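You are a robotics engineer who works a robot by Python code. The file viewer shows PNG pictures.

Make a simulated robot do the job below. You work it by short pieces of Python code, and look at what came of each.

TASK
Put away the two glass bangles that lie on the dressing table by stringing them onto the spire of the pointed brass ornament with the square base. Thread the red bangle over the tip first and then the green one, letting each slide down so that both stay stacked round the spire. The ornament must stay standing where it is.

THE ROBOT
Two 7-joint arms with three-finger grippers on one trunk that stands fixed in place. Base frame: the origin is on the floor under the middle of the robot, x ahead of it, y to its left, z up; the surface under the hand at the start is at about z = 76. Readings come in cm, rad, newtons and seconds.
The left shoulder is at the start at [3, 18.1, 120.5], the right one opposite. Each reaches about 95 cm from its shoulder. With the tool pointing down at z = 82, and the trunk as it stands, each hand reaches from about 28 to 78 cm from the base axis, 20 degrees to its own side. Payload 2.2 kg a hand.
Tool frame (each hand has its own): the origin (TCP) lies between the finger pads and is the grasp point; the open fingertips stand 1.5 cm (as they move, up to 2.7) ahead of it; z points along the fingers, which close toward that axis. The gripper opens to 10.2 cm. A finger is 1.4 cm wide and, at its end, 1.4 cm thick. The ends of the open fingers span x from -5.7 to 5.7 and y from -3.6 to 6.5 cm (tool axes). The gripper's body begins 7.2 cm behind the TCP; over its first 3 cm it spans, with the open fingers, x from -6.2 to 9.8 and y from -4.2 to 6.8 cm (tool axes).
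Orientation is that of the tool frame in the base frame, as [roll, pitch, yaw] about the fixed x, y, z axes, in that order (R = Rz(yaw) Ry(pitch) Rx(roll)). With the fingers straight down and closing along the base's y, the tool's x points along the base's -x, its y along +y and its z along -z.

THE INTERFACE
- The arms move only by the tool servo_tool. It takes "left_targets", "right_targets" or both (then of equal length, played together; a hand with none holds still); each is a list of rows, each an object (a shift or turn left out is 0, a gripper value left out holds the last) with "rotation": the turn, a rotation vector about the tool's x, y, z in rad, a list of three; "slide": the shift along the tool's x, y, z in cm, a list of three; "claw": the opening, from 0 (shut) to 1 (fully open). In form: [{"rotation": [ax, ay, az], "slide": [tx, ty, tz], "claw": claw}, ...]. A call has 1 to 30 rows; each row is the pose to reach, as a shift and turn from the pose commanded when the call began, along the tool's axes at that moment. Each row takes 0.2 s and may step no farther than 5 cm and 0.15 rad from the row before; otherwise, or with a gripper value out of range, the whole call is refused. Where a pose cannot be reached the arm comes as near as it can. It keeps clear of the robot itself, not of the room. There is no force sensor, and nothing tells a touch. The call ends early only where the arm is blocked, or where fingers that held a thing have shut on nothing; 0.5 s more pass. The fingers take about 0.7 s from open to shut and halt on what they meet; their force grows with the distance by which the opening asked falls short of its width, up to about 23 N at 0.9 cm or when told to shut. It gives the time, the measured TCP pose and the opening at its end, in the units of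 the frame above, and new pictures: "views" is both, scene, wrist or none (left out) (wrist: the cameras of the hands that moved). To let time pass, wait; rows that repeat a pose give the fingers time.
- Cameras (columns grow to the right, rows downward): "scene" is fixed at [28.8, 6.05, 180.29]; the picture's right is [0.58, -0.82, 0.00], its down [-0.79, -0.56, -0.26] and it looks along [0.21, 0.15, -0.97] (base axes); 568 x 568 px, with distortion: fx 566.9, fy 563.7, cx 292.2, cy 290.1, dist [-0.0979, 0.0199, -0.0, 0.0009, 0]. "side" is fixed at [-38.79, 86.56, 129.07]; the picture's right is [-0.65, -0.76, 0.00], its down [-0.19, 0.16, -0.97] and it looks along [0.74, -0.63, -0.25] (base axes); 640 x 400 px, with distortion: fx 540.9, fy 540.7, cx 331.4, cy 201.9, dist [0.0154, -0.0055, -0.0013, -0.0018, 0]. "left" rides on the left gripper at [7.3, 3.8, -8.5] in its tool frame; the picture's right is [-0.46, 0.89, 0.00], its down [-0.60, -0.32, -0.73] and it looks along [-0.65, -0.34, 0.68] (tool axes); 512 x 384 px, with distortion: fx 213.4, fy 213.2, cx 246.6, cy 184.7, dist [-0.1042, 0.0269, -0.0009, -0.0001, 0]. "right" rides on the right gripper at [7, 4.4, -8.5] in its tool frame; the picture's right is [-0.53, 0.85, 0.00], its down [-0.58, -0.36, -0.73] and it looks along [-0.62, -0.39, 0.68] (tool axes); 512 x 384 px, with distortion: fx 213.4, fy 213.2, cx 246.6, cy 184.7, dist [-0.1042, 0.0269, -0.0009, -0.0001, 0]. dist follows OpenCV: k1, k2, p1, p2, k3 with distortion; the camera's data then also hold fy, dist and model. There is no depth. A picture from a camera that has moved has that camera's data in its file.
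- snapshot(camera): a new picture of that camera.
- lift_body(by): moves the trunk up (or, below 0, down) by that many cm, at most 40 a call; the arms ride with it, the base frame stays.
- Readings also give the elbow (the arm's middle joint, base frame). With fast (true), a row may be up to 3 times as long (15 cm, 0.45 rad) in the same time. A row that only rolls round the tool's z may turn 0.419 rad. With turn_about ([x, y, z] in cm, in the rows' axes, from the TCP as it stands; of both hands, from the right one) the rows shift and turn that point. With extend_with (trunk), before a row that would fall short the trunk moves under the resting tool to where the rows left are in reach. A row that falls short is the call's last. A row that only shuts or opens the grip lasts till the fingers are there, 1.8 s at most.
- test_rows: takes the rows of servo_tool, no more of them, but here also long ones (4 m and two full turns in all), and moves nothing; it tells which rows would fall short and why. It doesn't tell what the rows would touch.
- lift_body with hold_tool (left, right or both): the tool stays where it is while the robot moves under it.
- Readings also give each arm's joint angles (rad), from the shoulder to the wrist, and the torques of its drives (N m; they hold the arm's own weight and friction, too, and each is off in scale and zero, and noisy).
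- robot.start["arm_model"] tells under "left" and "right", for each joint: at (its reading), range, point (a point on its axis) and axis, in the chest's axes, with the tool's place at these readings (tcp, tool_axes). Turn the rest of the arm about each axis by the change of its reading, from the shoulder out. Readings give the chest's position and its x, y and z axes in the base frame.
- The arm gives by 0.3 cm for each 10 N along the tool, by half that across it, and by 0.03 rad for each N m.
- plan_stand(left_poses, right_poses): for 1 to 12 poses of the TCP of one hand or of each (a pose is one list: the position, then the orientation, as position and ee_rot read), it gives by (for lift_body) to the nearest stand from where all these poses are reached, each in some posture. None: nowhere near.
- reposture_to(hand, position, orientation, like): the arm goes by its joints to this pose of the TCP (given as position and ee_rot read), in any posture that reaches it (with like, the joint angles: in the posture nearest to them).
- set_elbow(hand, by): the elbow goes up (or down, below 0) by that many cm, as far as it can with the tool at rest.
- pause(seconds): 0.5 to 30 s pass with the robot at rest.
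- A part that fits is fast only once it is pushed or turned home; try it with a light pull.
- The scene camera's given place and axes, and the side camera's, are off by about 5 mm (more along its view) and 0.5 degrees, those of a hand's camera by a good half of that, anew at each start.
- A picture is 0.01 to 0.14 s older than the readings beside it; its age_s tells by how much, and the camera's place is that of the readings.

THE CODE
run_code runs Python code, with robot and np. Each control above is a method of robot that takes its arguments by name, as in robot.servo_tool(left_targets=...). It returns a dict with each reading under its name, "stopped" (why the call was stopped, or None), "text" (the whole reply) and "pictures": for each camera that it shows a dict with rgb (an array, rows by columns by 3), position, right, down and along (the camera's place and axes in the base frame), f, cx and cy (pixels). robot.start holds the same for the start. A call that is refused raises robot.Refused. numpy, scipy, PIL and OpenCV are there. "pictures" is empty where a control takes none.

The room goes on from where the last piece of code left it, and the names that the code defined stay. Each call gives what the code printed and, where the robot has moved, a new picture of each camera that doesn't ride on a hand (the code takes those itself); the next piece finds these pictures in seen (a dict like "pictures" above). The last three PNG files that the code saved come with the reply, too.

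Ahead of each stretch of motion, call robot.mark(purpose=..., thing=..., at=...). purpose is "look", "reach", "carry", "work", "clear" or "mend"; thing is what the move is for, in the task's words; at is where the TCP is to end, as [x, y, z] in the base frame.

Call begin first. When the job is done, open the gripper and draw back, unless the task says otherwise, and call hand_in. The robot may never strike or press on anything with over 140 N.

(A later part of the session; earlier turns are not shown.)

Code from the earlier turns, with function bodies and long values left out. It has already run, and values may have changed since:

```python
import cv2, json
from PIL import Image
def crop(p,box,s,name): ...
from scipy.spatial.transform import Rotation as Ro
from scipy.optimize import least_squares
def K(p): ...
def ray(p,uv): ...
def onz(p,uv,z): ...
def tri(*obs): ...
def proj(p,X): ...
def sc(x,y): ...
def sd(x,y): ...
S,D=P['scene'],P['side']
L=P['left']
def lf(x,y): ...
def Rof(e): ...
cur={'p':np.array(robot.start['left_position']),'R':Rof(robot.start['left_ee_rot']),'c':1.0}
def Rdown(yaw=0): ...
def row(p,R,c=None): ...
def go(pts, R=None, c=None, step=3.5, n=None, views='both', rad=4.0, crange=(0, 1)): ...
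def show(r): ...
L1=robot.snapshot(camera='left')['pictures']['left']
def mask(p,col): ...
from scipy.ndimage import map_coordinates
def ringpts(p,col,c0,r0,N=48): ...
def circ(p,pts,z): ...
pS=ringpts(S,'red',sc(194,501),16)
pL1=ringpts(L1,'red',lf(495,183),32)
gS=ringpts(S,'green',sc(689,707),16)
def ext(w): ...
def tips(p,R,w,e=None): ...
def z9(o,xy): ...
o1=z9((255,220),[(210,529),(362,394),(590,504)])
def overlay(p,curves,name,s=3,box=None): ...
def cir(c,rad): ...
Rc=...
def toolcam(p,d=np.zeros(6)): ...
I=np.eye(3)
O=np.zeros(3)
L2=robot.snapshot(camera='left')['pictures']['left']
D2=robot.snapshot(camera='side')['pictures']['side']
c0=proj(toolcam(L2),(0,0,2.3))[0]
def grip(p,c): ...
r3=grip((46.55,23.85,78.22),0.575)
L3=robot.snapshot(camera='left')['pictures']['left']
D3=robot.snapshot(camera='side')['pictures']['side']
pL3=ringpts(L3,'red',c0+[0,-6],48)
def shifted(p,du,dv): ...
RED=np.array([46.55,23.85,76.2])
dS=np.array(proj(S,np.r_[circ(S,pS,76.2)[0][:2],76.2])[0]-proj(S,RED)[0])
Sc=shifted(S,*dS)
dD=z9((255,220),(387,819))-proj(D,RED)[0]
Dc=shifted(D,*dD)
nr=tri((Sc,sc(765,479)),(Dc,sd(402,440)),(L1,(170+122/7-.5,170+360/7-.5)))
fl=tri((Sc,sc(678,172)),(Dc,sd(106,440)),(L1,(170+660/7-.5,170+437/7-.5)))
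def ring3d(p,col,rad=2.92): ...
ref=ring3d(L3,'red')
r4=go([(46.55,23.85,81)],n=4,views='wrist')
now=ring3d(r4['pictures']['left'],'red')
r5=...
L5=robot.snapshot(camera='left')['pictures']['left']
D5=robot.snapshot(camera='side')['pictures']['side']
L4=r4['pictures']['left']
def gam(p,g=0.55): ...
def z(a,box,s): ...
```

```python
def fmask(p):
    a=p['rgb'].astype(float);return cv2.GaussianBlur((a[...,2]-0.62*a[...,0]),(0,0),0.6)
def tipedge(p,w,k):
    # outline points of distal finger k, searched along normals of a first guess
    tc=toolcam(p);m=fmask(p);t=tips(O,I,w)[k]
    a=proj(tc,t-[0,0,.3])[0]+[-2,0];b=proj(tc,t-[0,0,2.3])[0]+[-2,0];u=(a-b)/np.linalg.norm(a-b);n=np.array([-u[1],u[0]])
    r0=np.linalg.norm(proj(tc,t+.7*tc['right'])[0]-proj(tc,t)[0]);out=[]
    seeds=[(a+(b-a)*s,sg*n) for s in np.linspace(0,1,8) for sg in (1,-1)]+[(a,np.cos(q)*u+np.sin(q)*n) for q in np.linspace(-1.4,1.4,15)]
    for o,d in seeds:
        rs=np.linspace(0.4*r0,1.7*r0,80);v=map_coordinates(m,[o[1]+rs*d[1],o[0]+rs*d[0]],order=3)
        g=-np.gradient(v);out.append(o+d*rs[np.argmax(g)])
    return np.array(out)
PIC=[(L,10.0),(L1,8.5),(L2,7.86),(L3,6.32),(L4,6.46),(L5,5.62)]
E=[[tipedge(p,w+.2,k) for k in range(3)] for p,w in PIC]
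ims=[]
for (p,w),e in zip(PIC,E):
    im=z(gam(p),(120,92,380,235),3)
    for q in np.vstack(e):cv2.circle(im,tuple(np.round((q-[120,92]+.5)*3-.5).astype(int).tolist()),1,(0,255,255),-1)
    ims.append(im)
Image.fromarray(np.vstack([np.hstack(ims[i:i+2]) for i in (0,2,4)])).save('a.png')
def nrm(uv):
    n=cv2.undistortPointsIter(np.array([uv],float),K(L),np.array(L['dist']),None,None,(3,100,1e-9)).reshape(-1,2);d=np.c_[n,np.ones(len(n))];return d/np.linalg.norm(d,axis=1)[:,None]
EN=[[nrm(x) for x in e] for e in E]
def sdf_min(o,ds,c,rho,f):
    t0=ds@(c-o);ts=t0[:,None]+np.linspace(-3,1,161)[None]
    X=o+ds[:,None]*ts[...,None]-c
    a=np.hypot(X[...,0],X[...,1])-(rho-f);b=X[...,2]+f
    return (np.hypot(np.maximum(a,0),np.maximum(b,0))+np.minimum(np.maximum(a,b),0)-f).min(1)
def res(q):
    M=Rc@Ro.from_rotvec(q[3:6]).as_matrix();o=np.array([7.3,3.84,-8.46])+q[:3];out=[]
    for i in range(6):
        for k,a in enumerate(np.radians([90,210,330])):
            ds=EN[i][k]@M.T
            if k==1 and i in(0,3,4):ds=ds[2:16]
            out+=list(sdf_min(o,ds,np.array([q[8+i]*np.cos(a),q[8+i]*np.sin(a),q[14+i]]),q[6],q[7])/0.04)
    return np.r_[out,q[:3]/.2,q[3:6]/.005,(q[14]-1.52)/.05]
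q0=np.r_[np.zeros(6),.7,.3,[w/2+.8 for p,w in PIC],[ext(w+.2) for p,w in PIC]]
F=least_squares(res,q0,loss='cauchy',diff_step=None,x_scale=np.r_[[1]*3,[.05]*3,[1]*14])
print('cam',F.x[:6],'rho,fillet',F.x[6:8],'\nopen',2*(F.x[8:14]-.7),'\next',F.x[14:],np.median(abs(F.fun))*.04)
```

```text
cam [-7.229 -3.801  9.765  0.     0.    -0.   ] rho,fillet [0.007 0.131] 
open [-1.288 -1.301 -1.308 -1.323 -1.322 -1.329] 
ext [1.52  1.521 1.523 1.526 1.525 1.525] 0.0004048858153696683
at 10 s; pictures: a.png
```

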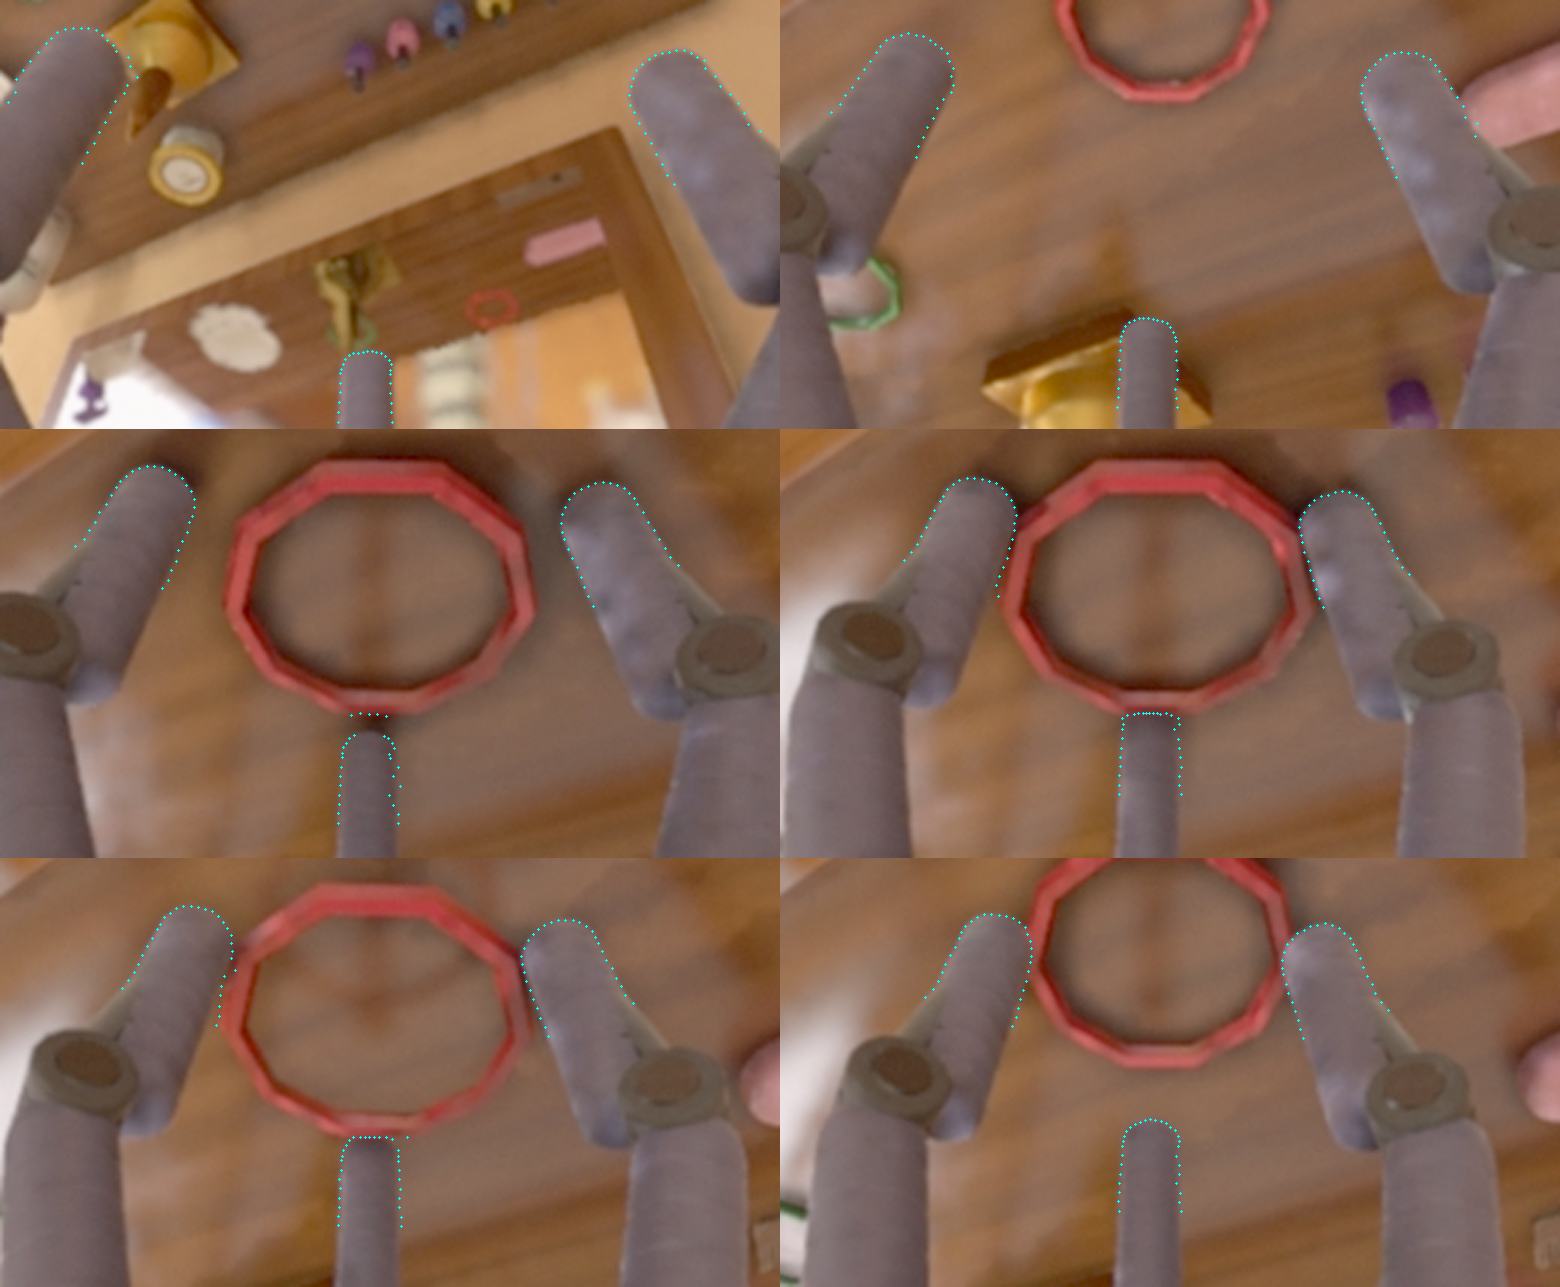

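```python
def res2(q):
    v=res(q);n=len(v)-7
    s=np.linalg.norm(np.array([7.3,3.84,-8.46])+q[:3]-[0,0,2.2])/13.5
    a=v[:n]/s
    return np.r_[0.5*np.sign(a)*np.sqrt(np.log1p(a*a)),v[n:]]
F=least_squares(res2,q0,x_scale=np.r_[[1]*3,[.05]*3,[1]*14])
print('cam',F.x[:6],'rho,fillet',F.x[6:8],'\nopen',2*(F.x[8:14]-.7),'\next',F.x[14:],np.median(abs(F.fun))*.08)
CAL=F.x[:6]
def ringedges(p,col,c,r0,N=120):
    m=cv2.GaussianBlur(mask(p,col),(0,0),.6);mid=ringpts(p,col,c,r0,N);out=[]
    for q in mid:
        d=(q-c)/np.linalg.norm(q-c)
        for sg in(1,-1):
            rs=np.linspace(0,r0*.22,60);v=map_coordinates(m,[q[1]+sg*rs*d[1],q[0]+sg*rs*d[0]],order=3)
            th=v[-8:].mean()+0.3*(v[0]-v[-8:].mean());k=np.where(v>th)[0];k=k[-1] if len(k) else 0
            out.append(q+sg*d*rs[k])
    return np.array(out)
def poly(c,tx,ty,ph,Rv,n=10):
    a=ph+np.arange(n+1)*2*np.pi/n;X=np.stack([Rv*np.cos(a),Rv*np.sin(a),0*a],1)
    return X@Ro.from_rotvec([tx,ty,0]).as_matrix().T+c
def pdist(o,ds,V):
    X=np.vstack([np.linspace(V[i],V[i+1],40) for i in range(len(V)-1)])-o
    return np.sqrt(np.maximum((X**2).sum(1)[None]-(ds@X.T)**2,0)).min(1)
Mc=Rc@Ro.from_rotvec(CAL[3:]).as_matrix();oc=np.array([7.3,3.84,-8.46])+CAL[:3]
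def fitring(p,col,c,r0,z0,Rv,flat=False):
    e=ringedges(p,col,np.array(c,float),r0);ds=nrm(e)@Mc.T
    f=least_squares(lambda q:np.r_[pdist(oc,ds,poly(q[:3],0 if flat else q[3],0 if flat else q[4],q[5],Rv))-q[6]],[0,0,z0,0,0,np.radians(12),.3],loss='cauchy',f_scale=.04)
    return f.x,np.median(abs(f.fun))
FR={}
for n,p,c,r0,z0 in [(1,L1,lf(495,183),32,11),(2,L2,(246.5,144),46,2.4),(3,L3,(245.5,144),46,2.4),(4,L4,(245.5,143),46,2.5),(5,L5,(246,121.5),38,5.2)]:
    FR[n]=fitring(p,'red',c,r0,z0,3.02);print(n,FR[n],fitring(p,'red',c,r0,z0,3.02,True)[0][:3])
```

```text
cam [-0.104  0.045 -0.051  0.002  0.003 -0.   ] rho,fillet [0.7   0.528] 
open [9.994 8.568 7.9   6.397 6.507 5.719] 
ext [1.519 2.065 2.288 2.592 2.564 2.689] 0.012913001685281129
1 (array([-0.241,  0.092, 10.584,  0.004,  0.007,  0.177,  0.382]), np.float64(0.015196253206244126)) [-0.246  0.088 10.596]
2 (array([-0.089,  0.066,  2.159,  0.003,  0.018,  0.179,  0.354]), np.float64(0.020590871699284613)) [-0.116  0.048  2.201]
3 (array([-0.057,  0.018,  2.149,  0.004,  0.011,  0.182,  0.353]), np.float64(0.028767716773899277)) [-0.077 -0.005  2.183]
4 (array([-0.033, -0.003,  2.234, -0.022, -0.004,  0.174,  0.308]), np.float64(0.01556169513193184)) [-0.055 -0.009  2.263]
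5 (array([-0.014,  0.104,  4.827,  0.005,  0.008,  0.186,  0.355]), np.float64(0.019864665097649142)) [-0.021  0.097  4.846]
at 10 s; pictures: none, as the robot has not moved
```

```python
cur.update(p=np.array([46.55,23.85,81.18]),R=Rdown(),c=0.575)
robot.mark(purpose='mend',thing='red bangle',at=[46.5,23.93,78.25])
G=np.array([46.5,23.93,78.25])
rows=[row(cur['p'],Rdown(),0.78)]+[row(cur['p']+(G-cur['p'])*u,Rdown(),0.78) for u in (0.25,0.6,0.87,1)]+[row(G,Rdown(),0.565)]
r6=robot.servo_tool(left_targets=rows,views='wrist');cur.update(p=G,c=0.565);show(r6)
L6=r6['pictures']['left'];f6=fitring(L6,'red',(245.5,144),46,2.3,3.02);print(f6)
ims=[L6]
if r6['stopped'] is None and 6.1<r6['left_grip_width']<6.6:
    r7=go([G+[0,0,1.2]],n=3,views='wrist');L7=r7['pictures']['left'];print(fitring(L7,'red',(245.5,144),46,2.3,3.02))
    r8=robot.pause(seconds=1.2);show(r8)
    L8=robot.snapshot(camera='left')['pictures']['left'];print(fitring(L8,'red',(245.5,144),46,2.3,3.02));ims+=[L7,L8]
Image.fromarray(np.vstack([z(gam(p),(160,92,330,205),4) for p in ims])).save('a.png')
```

```text
stopped None t 12.0
left_position [46.7, 23.73, 78.43]
left_ee_rot [-3.14, 0.001, -3.139]
left_grip_width 6.3
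left_joint angles [0.267, 0.614, 0.74, 1.45, -0.977, 0.41, 0.654]
left_joint torques [-5.87, -17.8, -11.89, -3.65, 0.14, 0.45, -0.08]
chest position [0.25, 0.1, 120.41]
(array([-0.021,  0.034,  2.118, -0.009,  0.009,  0.189,  0.356]), np.float64(0.031720834466263226))
stopped None t 13.2
left_position [46.65, 23.89, 79.69]
left_ee_rot [-3.139, -0.002, -3.139]
left_grip_width 6.3
left_joint angles [0.258, 0.592, 0.726, 1.478, -0.949, 0.419, 0.634]
left_joint torques [-7.22, -20.4, -12.44, -3.53, 0.38, 0.32, -0.09]
chest position [0.27, 0.12, 120.41]
(array([-0.036, -0.003,  2.053,  0.009,  0.003,  0.181,  0.313]), np.float64(0.02425633435413785))
stopped None t 14.4
left_position [46.65, 23.88, 79.69]
left_ee_rot [-3.139, -0.002, -3.139]
left_grip_width 6.3
left_joint angles [0.258, 0.592, 0.726, 1.478, -0.949, 0.419, 0.634]
left_joint torques [-7.58, -19.69, -13.07, -3.87, 0.34, 0.19, 0.03]
chest position [0.27, 0.11, 120.41]
(array([-0.044, -0.004,  2.065,  0.011,  0.004,  0.191,  0.31 ]), np.float64(0.02277307792029537))
at 14 s; pictures: scene, side, a.png
```

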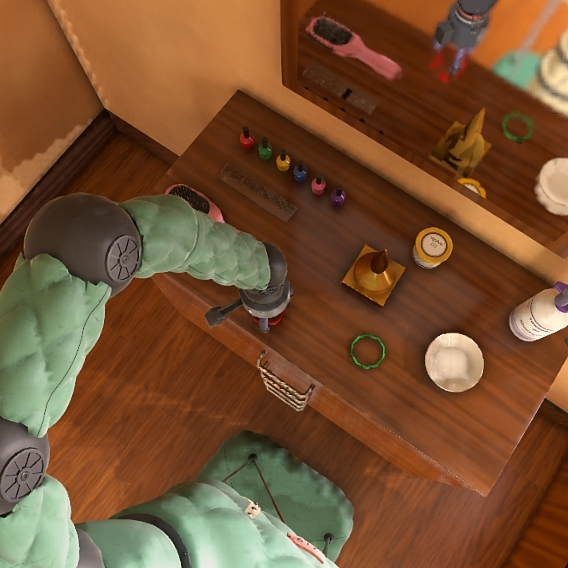

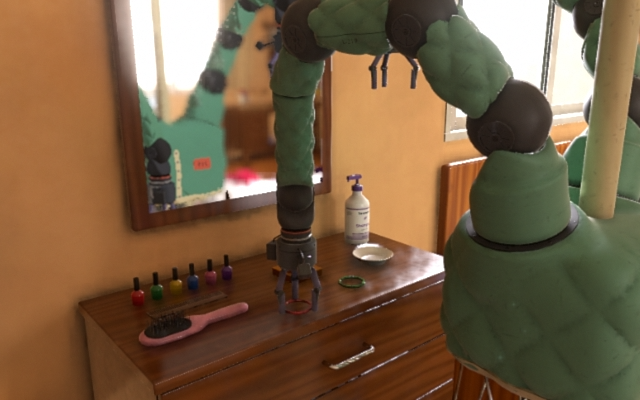

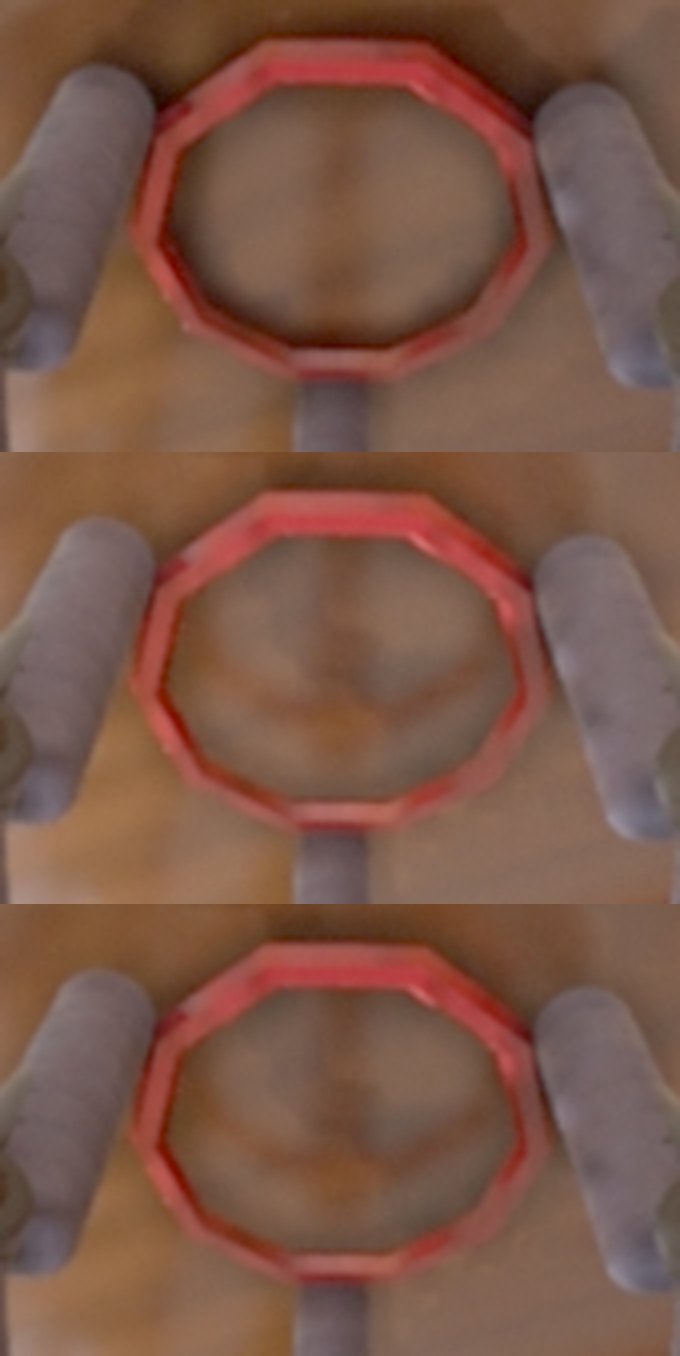

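```python
robot.mark(purpose='carry',thing='red bangle',at=[63.45,11.4,96])
r9=go([(47.5,23.2,97.3),(57,16.1,97.3),(63.45,11.4,96)],step=3.0,rad=8,views='wrist')
L9=robot.snapshot(camera='left')['pictures']['left'];D9=robot.snapshot(camera='side')['pictures']['side']
print(fitring(L9,'red',(245.5,144),46,2.3,3.02))
crop(L9,(130,20,370,240),4,'a.png');crop(D9,(245,150,355,290),7,'b.png')
```

```text
stopped None t 18.5
left_position [63.53, 11.4, 96.07]
left_ee_rot [-3.139, -0.002, -3.139]
left_grip_width 6.3
left_joint angles [-0.098, 0.81, 0.347, 1.147, -0.442, 0.922, 0.384]
left_joint torques [-8.06, -24.52, -17.43, -8.37, 0.29, 0.35, -0.13]
chest position [0.59, -0.04, 120.33]
(array([-0.05 , -0.02 ,  2.106,  0.029, -0.012,  0.217,  0.292]), np.float64(0.03114636860607886))
at 19 s; pictures: scene, side, a.png, b.png
```

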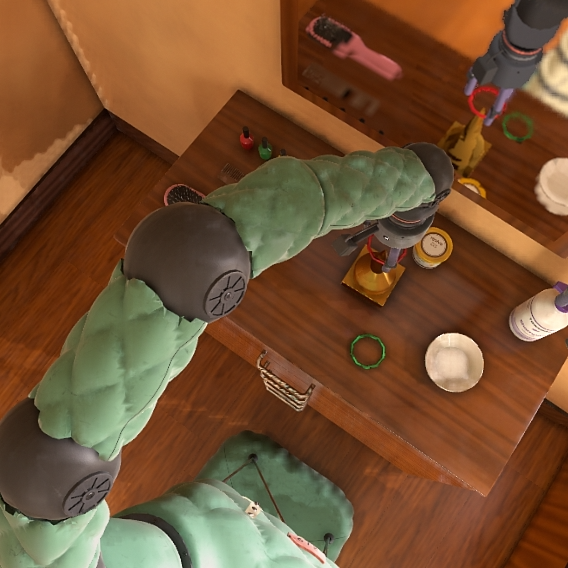

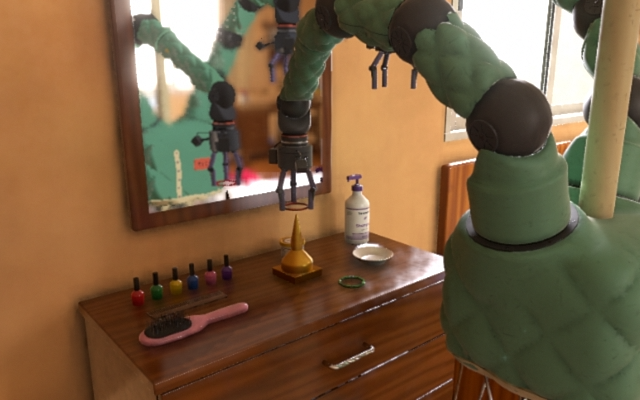

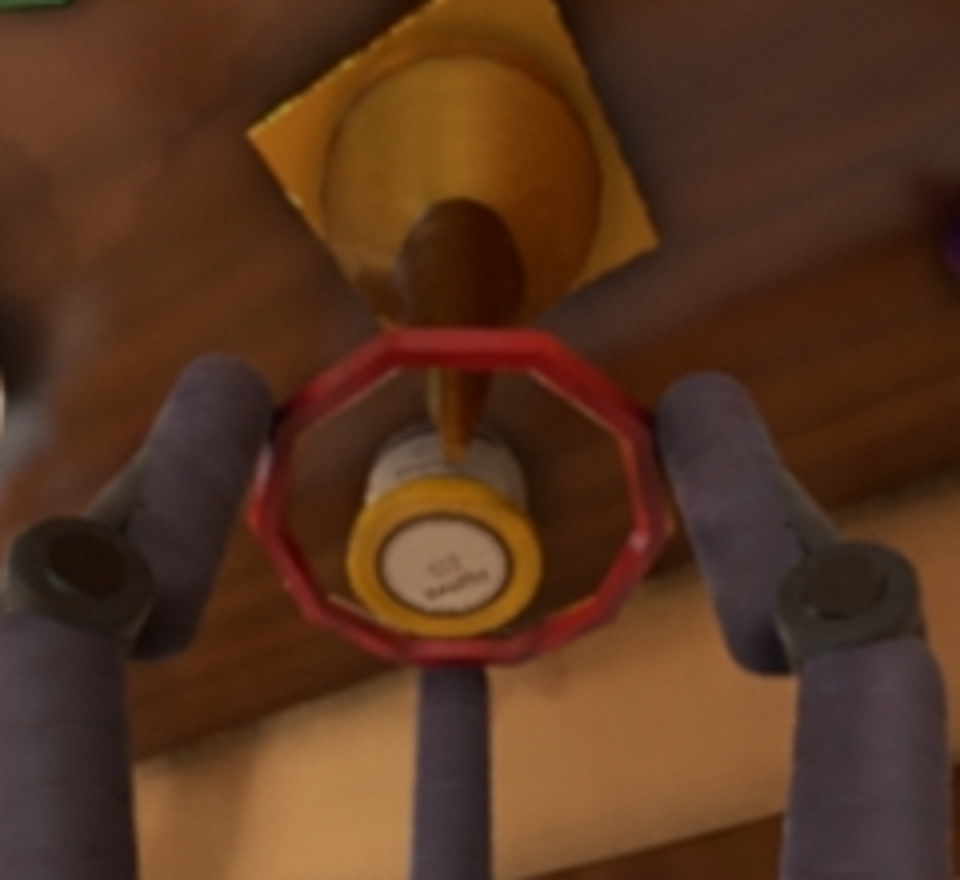

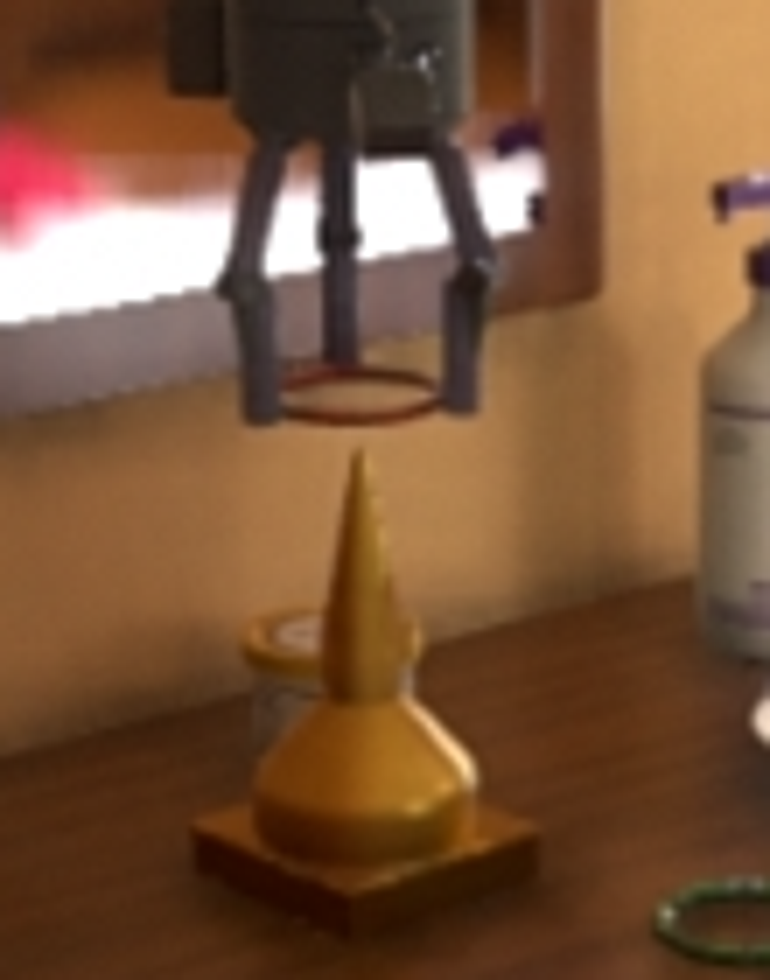

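```python
CAL2=CAL.copy();CAL2[:3]+=0.0166*np.array([7.2,3.88,-10.6])
tc=toolcam(L9,CAL2)
bc=(onz(tc,(191.4,53.1),18.6)+onz(tc,(294.6,80.4),18.6))/2
print(bc,np.linalg.norm(onz(tc,(191.4,53.1),18.6)-onz(tc,(294.6,80.4),18.6)),[onz(tc,(243.4,135.1),zz) for zz in (3.8,4.0,4.2,4.4)])
tp=onz(tc,(243.4,135.1),4.2)
if np.linalg.norm(tp[:2])<0.6 and np.linalg.norm(bc[:2])<0.7:
    off=(tp+bc)/2;T=np.array([63.45-off[0],11.4+off[1],85.6]);print(T)
    robot.mark(purpose='carry',thing='red bangle',at=T.tolist())
    r10=go([T],n=8,views='wrist')
    L10=robot.snapshot(camera='left')['pictures']['left'];D10=robot.snapshot(camera='side')['pictures']['side']
    crop(L10,(130,60,370,320),4,'a.png');crop(D10,(245,170,355,290),8,'b.png')
```

```text
[-0.136 -0.111 18.6  ] 12.814747954283044 [array([-0.003, -0.111,  3.8  ]), array([-0.12 , -0.176,  4.   ]), array([-0.237, -0.241,  4.2  ]), array([-0.354, -0.306,  4.4  ])]
[63.636 11.224 85.6  ]
stopped None t 20.6
left_position [63.84, 11.13, 85.66]
left_ee_rot [-3.14, -0.002, -3.139]
left_grip_width 6.3
left_joint angles [-0.042, 0.993, 0.38, 1.045, -0.496, 0.801, 0.405]
left_joint torques [-8.6, -25.0, -15.87, -7.46, 0.13, 0.06, 0.1]
chest position [0.61, -0.04, 120.33]
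at 21 s; pictures: scene, side, a.png, b.png
```

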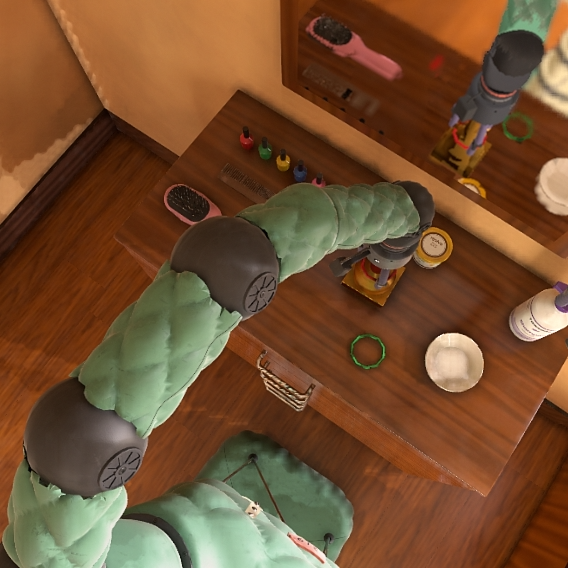

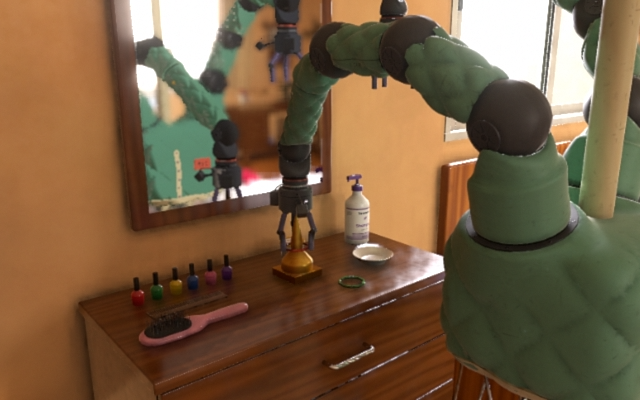

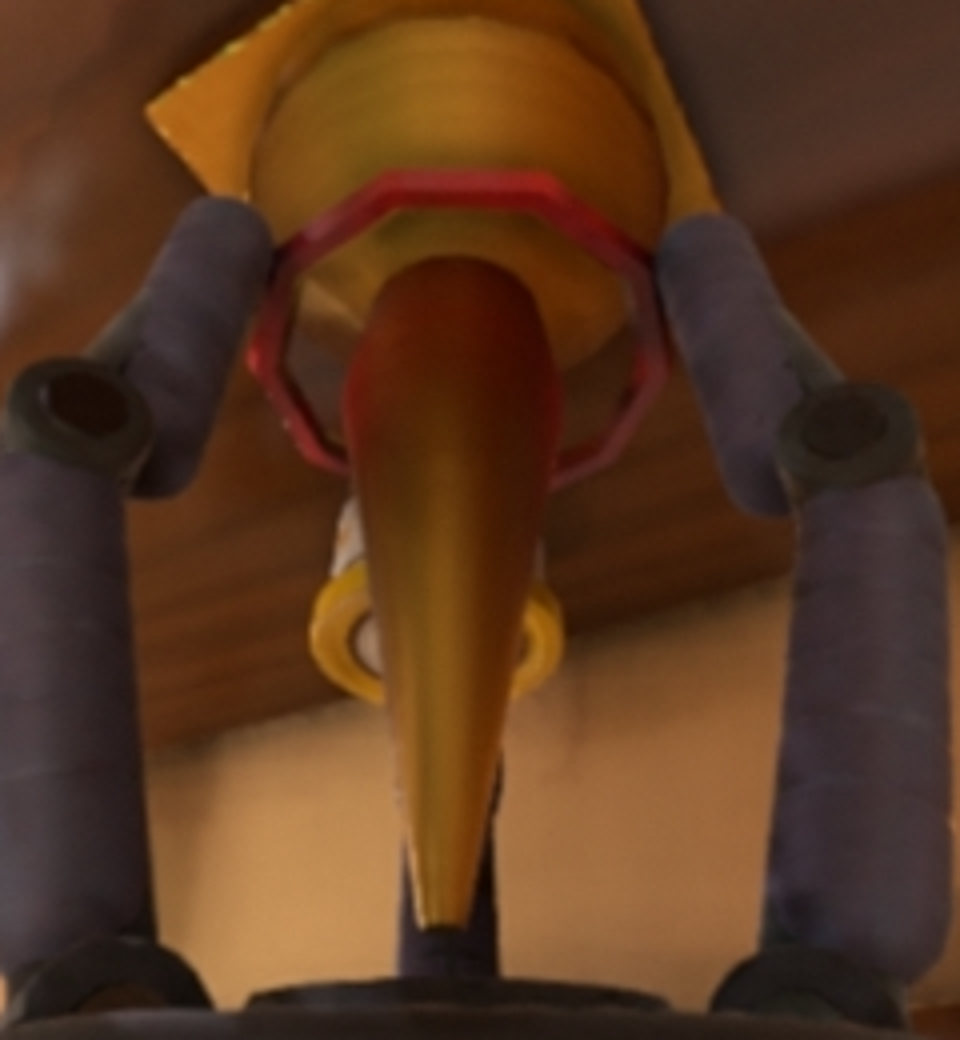

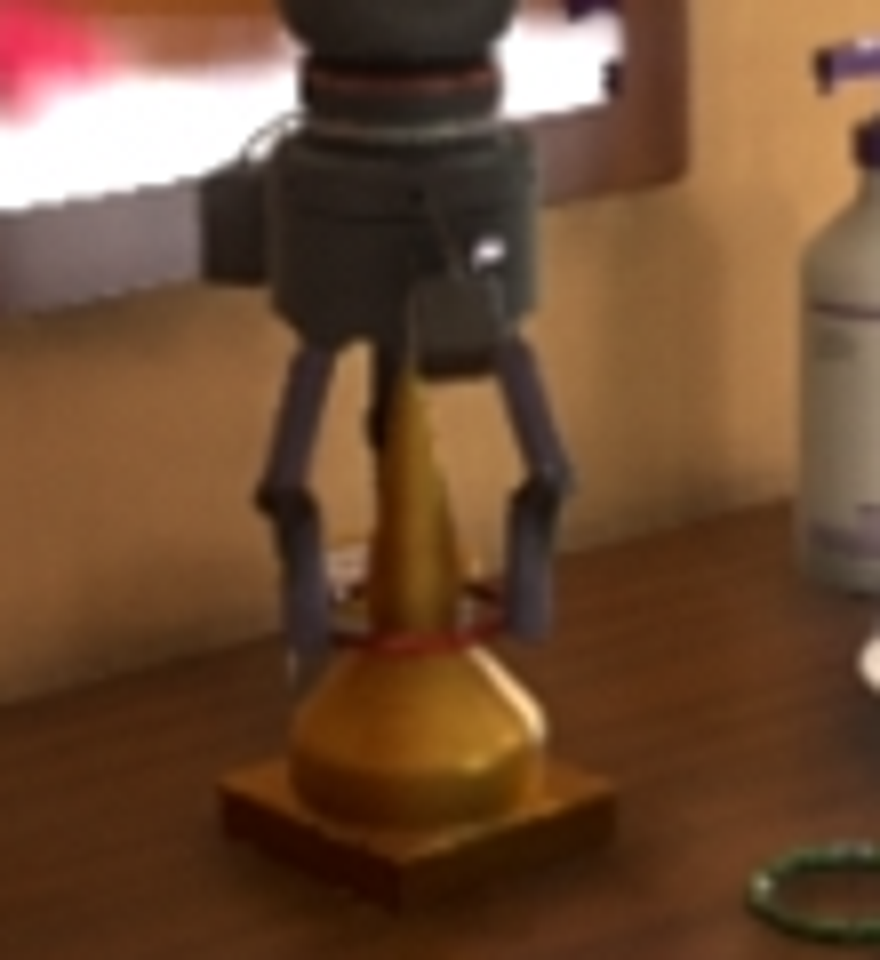

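```python
def phase(p,col,c,r0):
    pts=ringpts(p,col,c,r0,120);X=np.array([onz(p,u,76.2) for u in pts])[:,:2];q=circ(p,pts,76.2)[0]
    d=X-q[:2];a=np.arctan2(d[:,1],d[:,0]);rr=np.linalg.norm(d,axis=1)-q[2]
    return [(n,round(abs((rr*np.exp(1j*n*a)).mean()),3),round(np.degrees(np.angle((rr*np.exp(1j*n*a)).mean()))/n,1)) for n in (8,9,10,11,12)]
pr=phase(Sc,'red',sc(194,501),16);pg=phase(Sc,'green',sc(689,707),16);print(pr,pg)
yaw=np.radians((pg[2][2]+12+18)%36-18);print(np.degrees(yaw))
robot.mark(purpose='clear',thing='red bangle',at=[T[0],T[1],97])
r11=robot.servo_tool(left_targets=[row(T,Rdown(),0.80)],views='wrist');cur['c']=0.80;show(r11)
L11=r11['pictures']['left']
crop(L11,(130,40,370,320),3,'a.png')
robot.mark(purpose='reach',thing='green bangle',at=[50.8,4.3,84])
r12=go([(T[0],T[1],98),(50.8,4.3,98),(50.8,4.3,84)],Rdown(yaw),step=3.6,rad=5,views='wrist')
L12=robot.snapshot(camera='left')['pictures']['left'];D12=robot.snapshot(camera='side')['pictures']['side']
crop(L12,(0,0,512,384),2,'c.png');crop(D12,(255,200,385,300),7,'b.png')
```

```text
[(8, np.float64(0.006), np.float64(15.9)), (9, np.float64(0.003), np.float64(17.7)), (10, np.float64(0.014), np.float64(-9.8)), (11, np.float64(0.007), np.float64(12.9)), (12, np.float64(0.008), np.float64(3.7))] [(8, np.float64(0.004), np.float64(21.2)), (9, np.float64(0.007), np.float64(4.9)), (10, np.float64(0.02), np.float64(-6.8)), (11, np.float64(0.004), np.float64(-7.1)), (12, np.float64(0.001), np.float64(-10.5))]
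5.199999999999999
stopped None t 21.3
left_position [63.82, 11.14, 85.7]
left_ee_rot [-3.141, -0.006, -3.14]
left_grip_width 7.94
left_joint angles [-0.042, 0.993, 0.38, 1.045, -0.496, 0.803, 0.405]
left_joint torques [-9.59, -25.56, -17.01, -7.4, 0.27, 0.25, -0.05]
chest position [0.6, -0.04, 120.33]
stopped None t 24.6
left_position [50.93, 4.14, 83.98]
left_ee_rot [3.141, 0.0, -3.053]
left_grip_width 7.94
left_joint angles [-0.176, 0.737, 0.663, 1.349, -0.688, 0.56, 0.883]
left_joint torques [-7.71, -21.45, -15.01, -6.33, 0.35, 0.15, 0.04]
chest position [0.56, -0.06, 120.33]
at 25 s; pictures: scene, side, a.png, c.png, b.png
```

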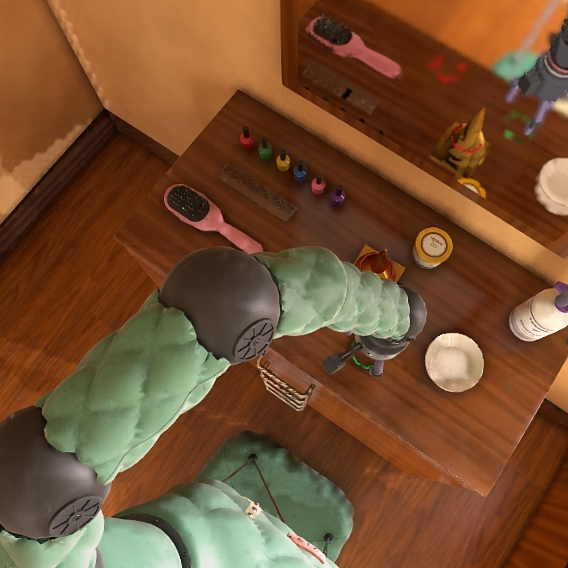

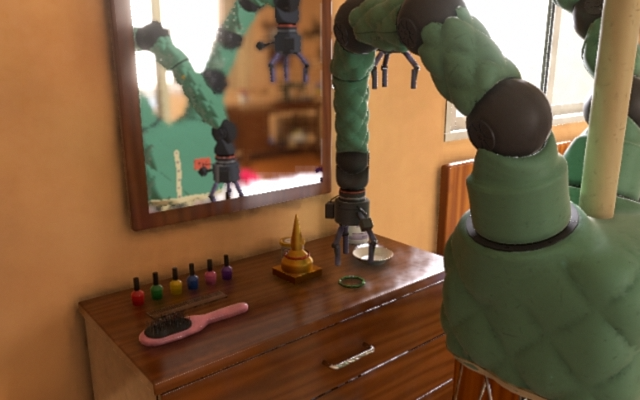

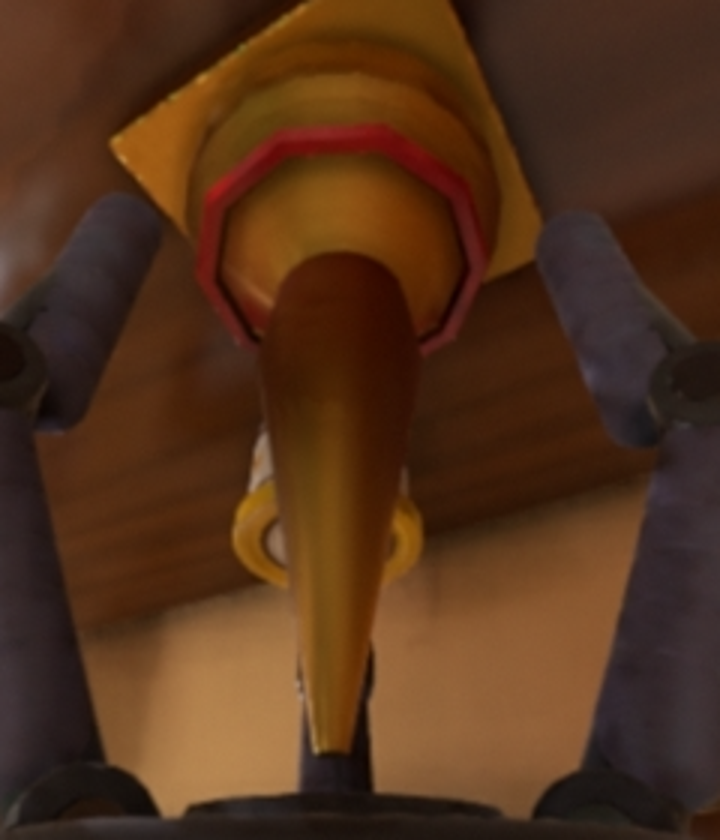

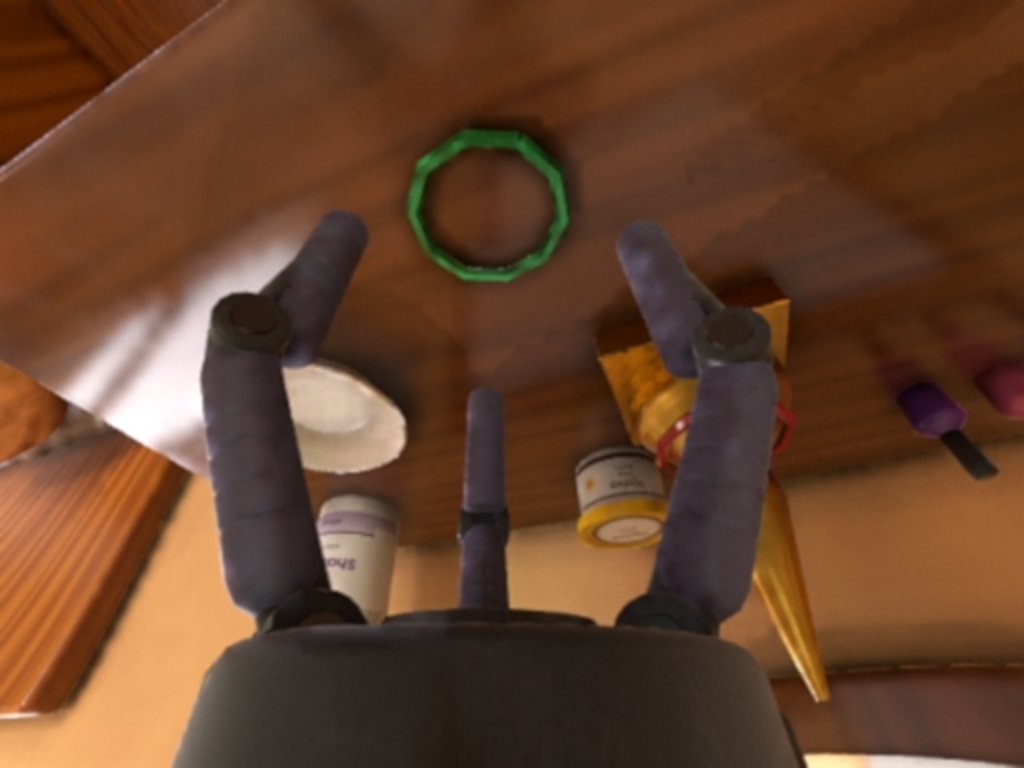

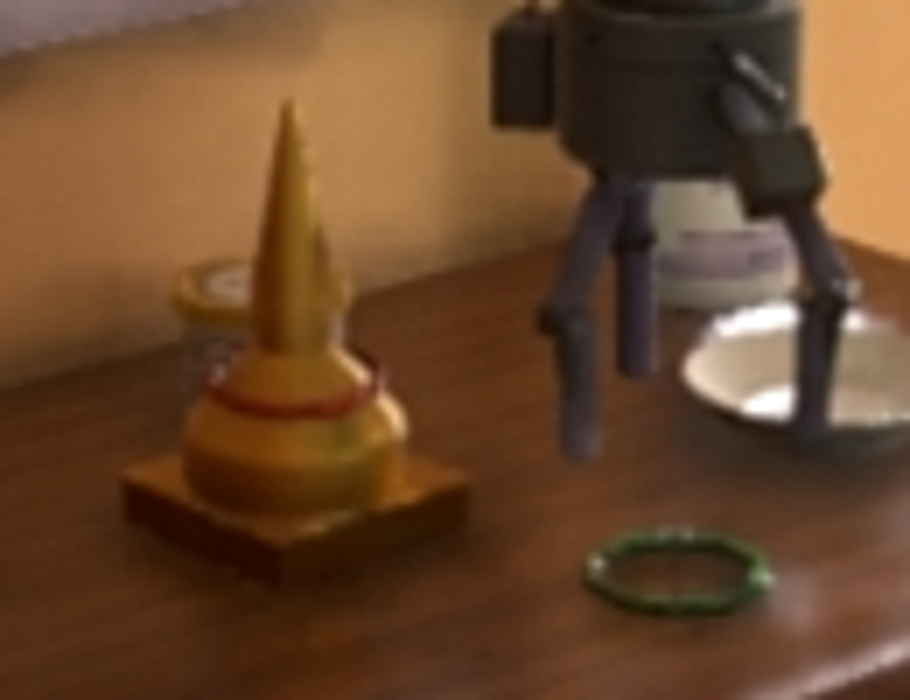

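```python
for fl_ in (False,True):print(fitring(L12,'green',lf(488,205),36,7.6,3.02,fl_))
g=ringpts(L12,'green',lf(488,205),36)
for zz in (7.7,7.9,8.1):print(zz,circ(toolcam(L12,CAL2),g,zz),circ(toolcam(L1,CAL2),pL1,zz+3))
o=np.array([255,200])+(np.array([(580,455),(638,370),(813,432)])+.5)/7-.5
print(proj(Dc,tips(np.array([50.8,4.3,84.15]),Rdown(yaw),8.15))-o, proj(Dc,(50.8,4.3,76.2))-(np.array([255,200])+(np.array([679,572])+.5)/7-.5))
print(proj(Dc,tips(np.array([46.3,23.7,87.15]),Rdown(0),8.75))-o1)
crop(L12,(185,50,305,155),8,'a.png')
```

```text
(array([ 0.174, -0.028,  7.558, -0.   , -0.013,  0.22 ,  0.346]), np.float64(0.01312325670505271))
(array([ 0.189, -0.016,  7.512, -0.093,  0.096,  0.221,  0.344]), np.float64(0.014302029376026065))
7.7 (array([ 0.154, -0.035,  2.984]), np.float64(0.04351293782088802)) (array([-0.217,  0.127,  2.944]), np.float64(0.05760441177769947))
7.9 (array([ 0.066, -0.084,  3.021]), np.float64(0.04404428435205972)) (array([-0.294,  0.088,  2.974]), np.float64(0.05819938941751721))
8.1 (array([-0.021, -0.132,  3.057]), np.float64(0.044575639091291225)) (array([-0.372,  0.049,  3.005]), np.float64(0.05879437979362783))
[[ 0.877 -1.243]
 [ 0.603 -1.156]
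 [ 1.076 -1.428]] [[ 0.32  -0.766]]
[[ 0.283 -0.458]
 [ 0.661 -0.591]
 [ 0.763 -0.727]]
at 25 s; pictures: a.png
```

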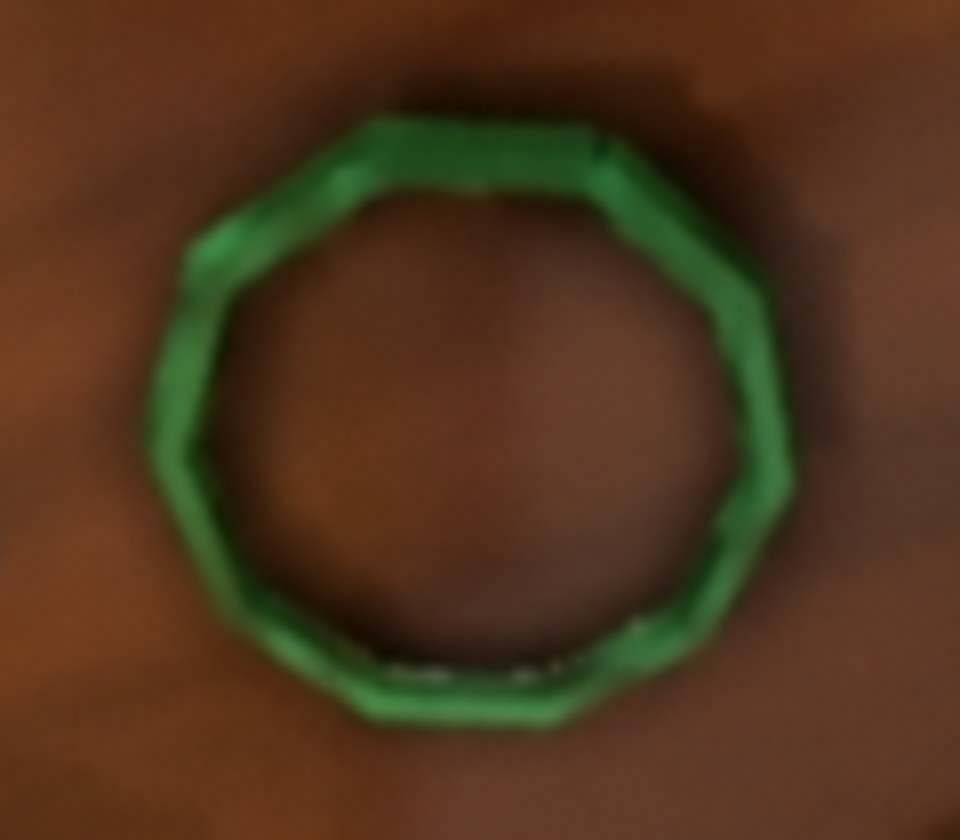

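```python
G=np.array([50.62,4.27,78.3])
robot.mark(purpose='reach',thing='green bangle',at=G.tolist())
Rg=cur['R']
rows=[row(cur['p']+(G-cur['p'])*u,Rg) for u in (0.13,0.4,0.7,0.91,1)]+[row(G,Rg,0.565)]
r13=robot.servo_tool(left_targets=rows,views='wrist');cur.update(p=G,c=0.565);show(r13)
L13=r13['pictures']['left'];print(fitring(L13,'green',(245.5,144),46,2.3,3.02))
Image.fromarray(np.vstack([z(gam(p),(160,92,330,205),5) for p in (L6,L13)])).save('a.png')
```

```text
stopped None t 26.7
left_position [50.72, 4.21, 78.54]
left_ee_rot [3.141, -0.002, -3.053]
left_grip_width 6.36
left_joint angles [-0.138, 0.852, 0.7, 1.255, -0.768, 0.51, 0.935]
left_joint torques [-8.06, -19.98, -13.56, -4.61, 0.5, 0.33, -0.06]
chest position [0.55, -0.07, 120.33]
(array([ 0.113,  0.047,  2.056,  0.   , -0.002,  0.222,  0.325]), np.float64(0.017735959561428122))
at 27 s; pictures: scene, side, a.png
```

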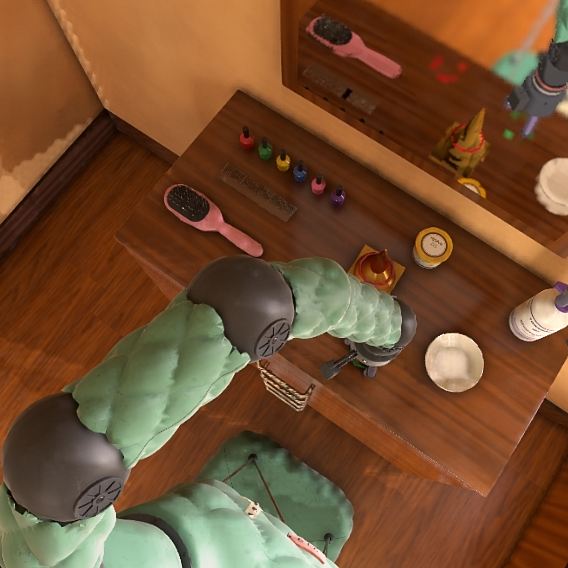

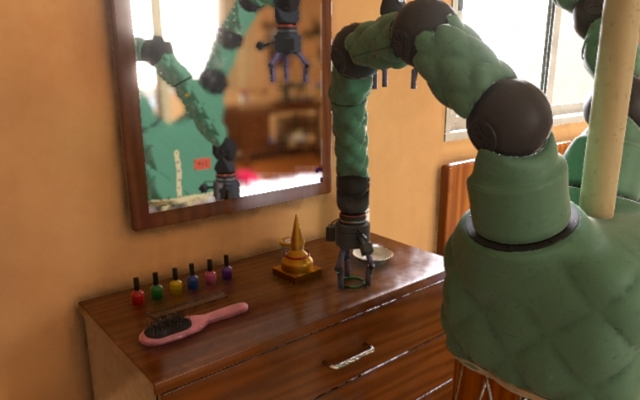

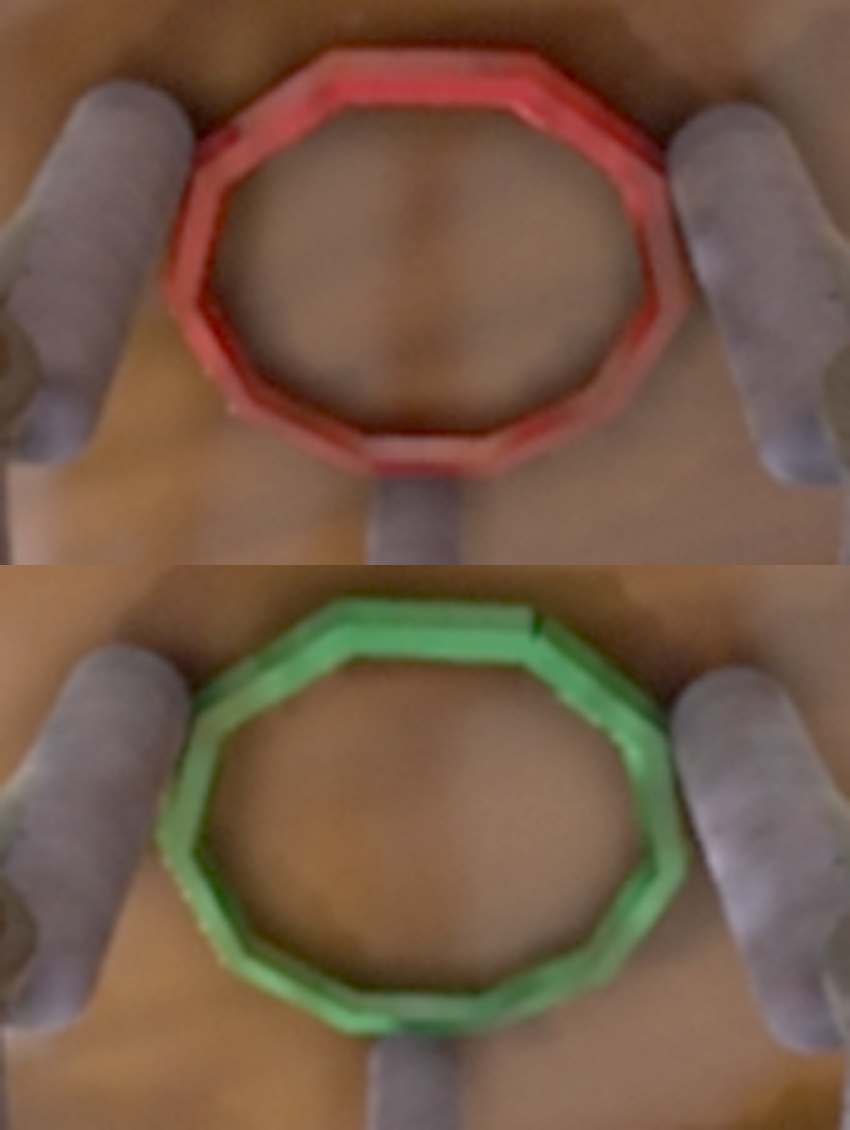

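```python
f13=fitring(L13,'green',(245.5,144),46,2.3,3.02)[0]
robot.mark(purpose='carry',thing='green bangle',at=[63.55,11.2,96])
r14=go([G+[0,0,2.0]],n=4,views='wrist');L14=r14['pictures']['left']
f14=fitring(L14,'green',(245.5,144),46,2.3,3.02)[0];print(f14)
ims=[L13,L14]
if r14['stopped'] is None and abs(r14['left_grip_width']-6.36)<0.08 and f14[2]-f13[2]<0.07 and np.abs(f14[3:5]-f13[3:5]).max()<0.025:
    r15=go([(51,4.5,97.3),(59,8.7,97.3),(63.55,11.2,96)],step=3.0,rad=6,views='wrist')
    L15=r15['pictures']['left'];D15=robot.snapshot(camera='side')['pictures']['side']
    crop(L15,(130,20,370,240),4,'c.png');crop(D15,(245,150,355,290),7,'b.png');ims.append(L15)
Image.fromarray(np.vstack([z(gam(p),(160,92,330,205),4) for p in ims])).save('a.png')
```

```text
stopped None t 28.0
left_position [50.68, 4.28, 80.38]
left_ee_rot [3.141, -0.002, -3.053]
left_grip_width 6.36
left_joint angles [-0.152, 0.81, 0.691, 1.288, -0.738, 0.527, 0.918]
left_joint torques [-7.36, -21.26, -14.0, -5.02, 0.42, 0.22, 0.05]
chest position [0.56, -0.07, 120.33]
[ 0.096  0.023  2.057  0.008 -0.006  0.224  0.3  ]
stopped None t 32.1
left_position [63.58, 11.13, 96.26]
left_ee_rot [3.141, -0.002, -3.053]
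left_grip_width 6.36
left_joint angles [-0.103, 0.817, 0.344, 1.14, -0.442, 0.925, 0.475]
left_joint torques [-8.61, -24.89, -17.31, -8.18, 0.39, 0.27, 0.0]
chest position [0.59, -0.04, 120.33]
at 32 s; pictures: scene, side, c.png, b.png, a.png
```

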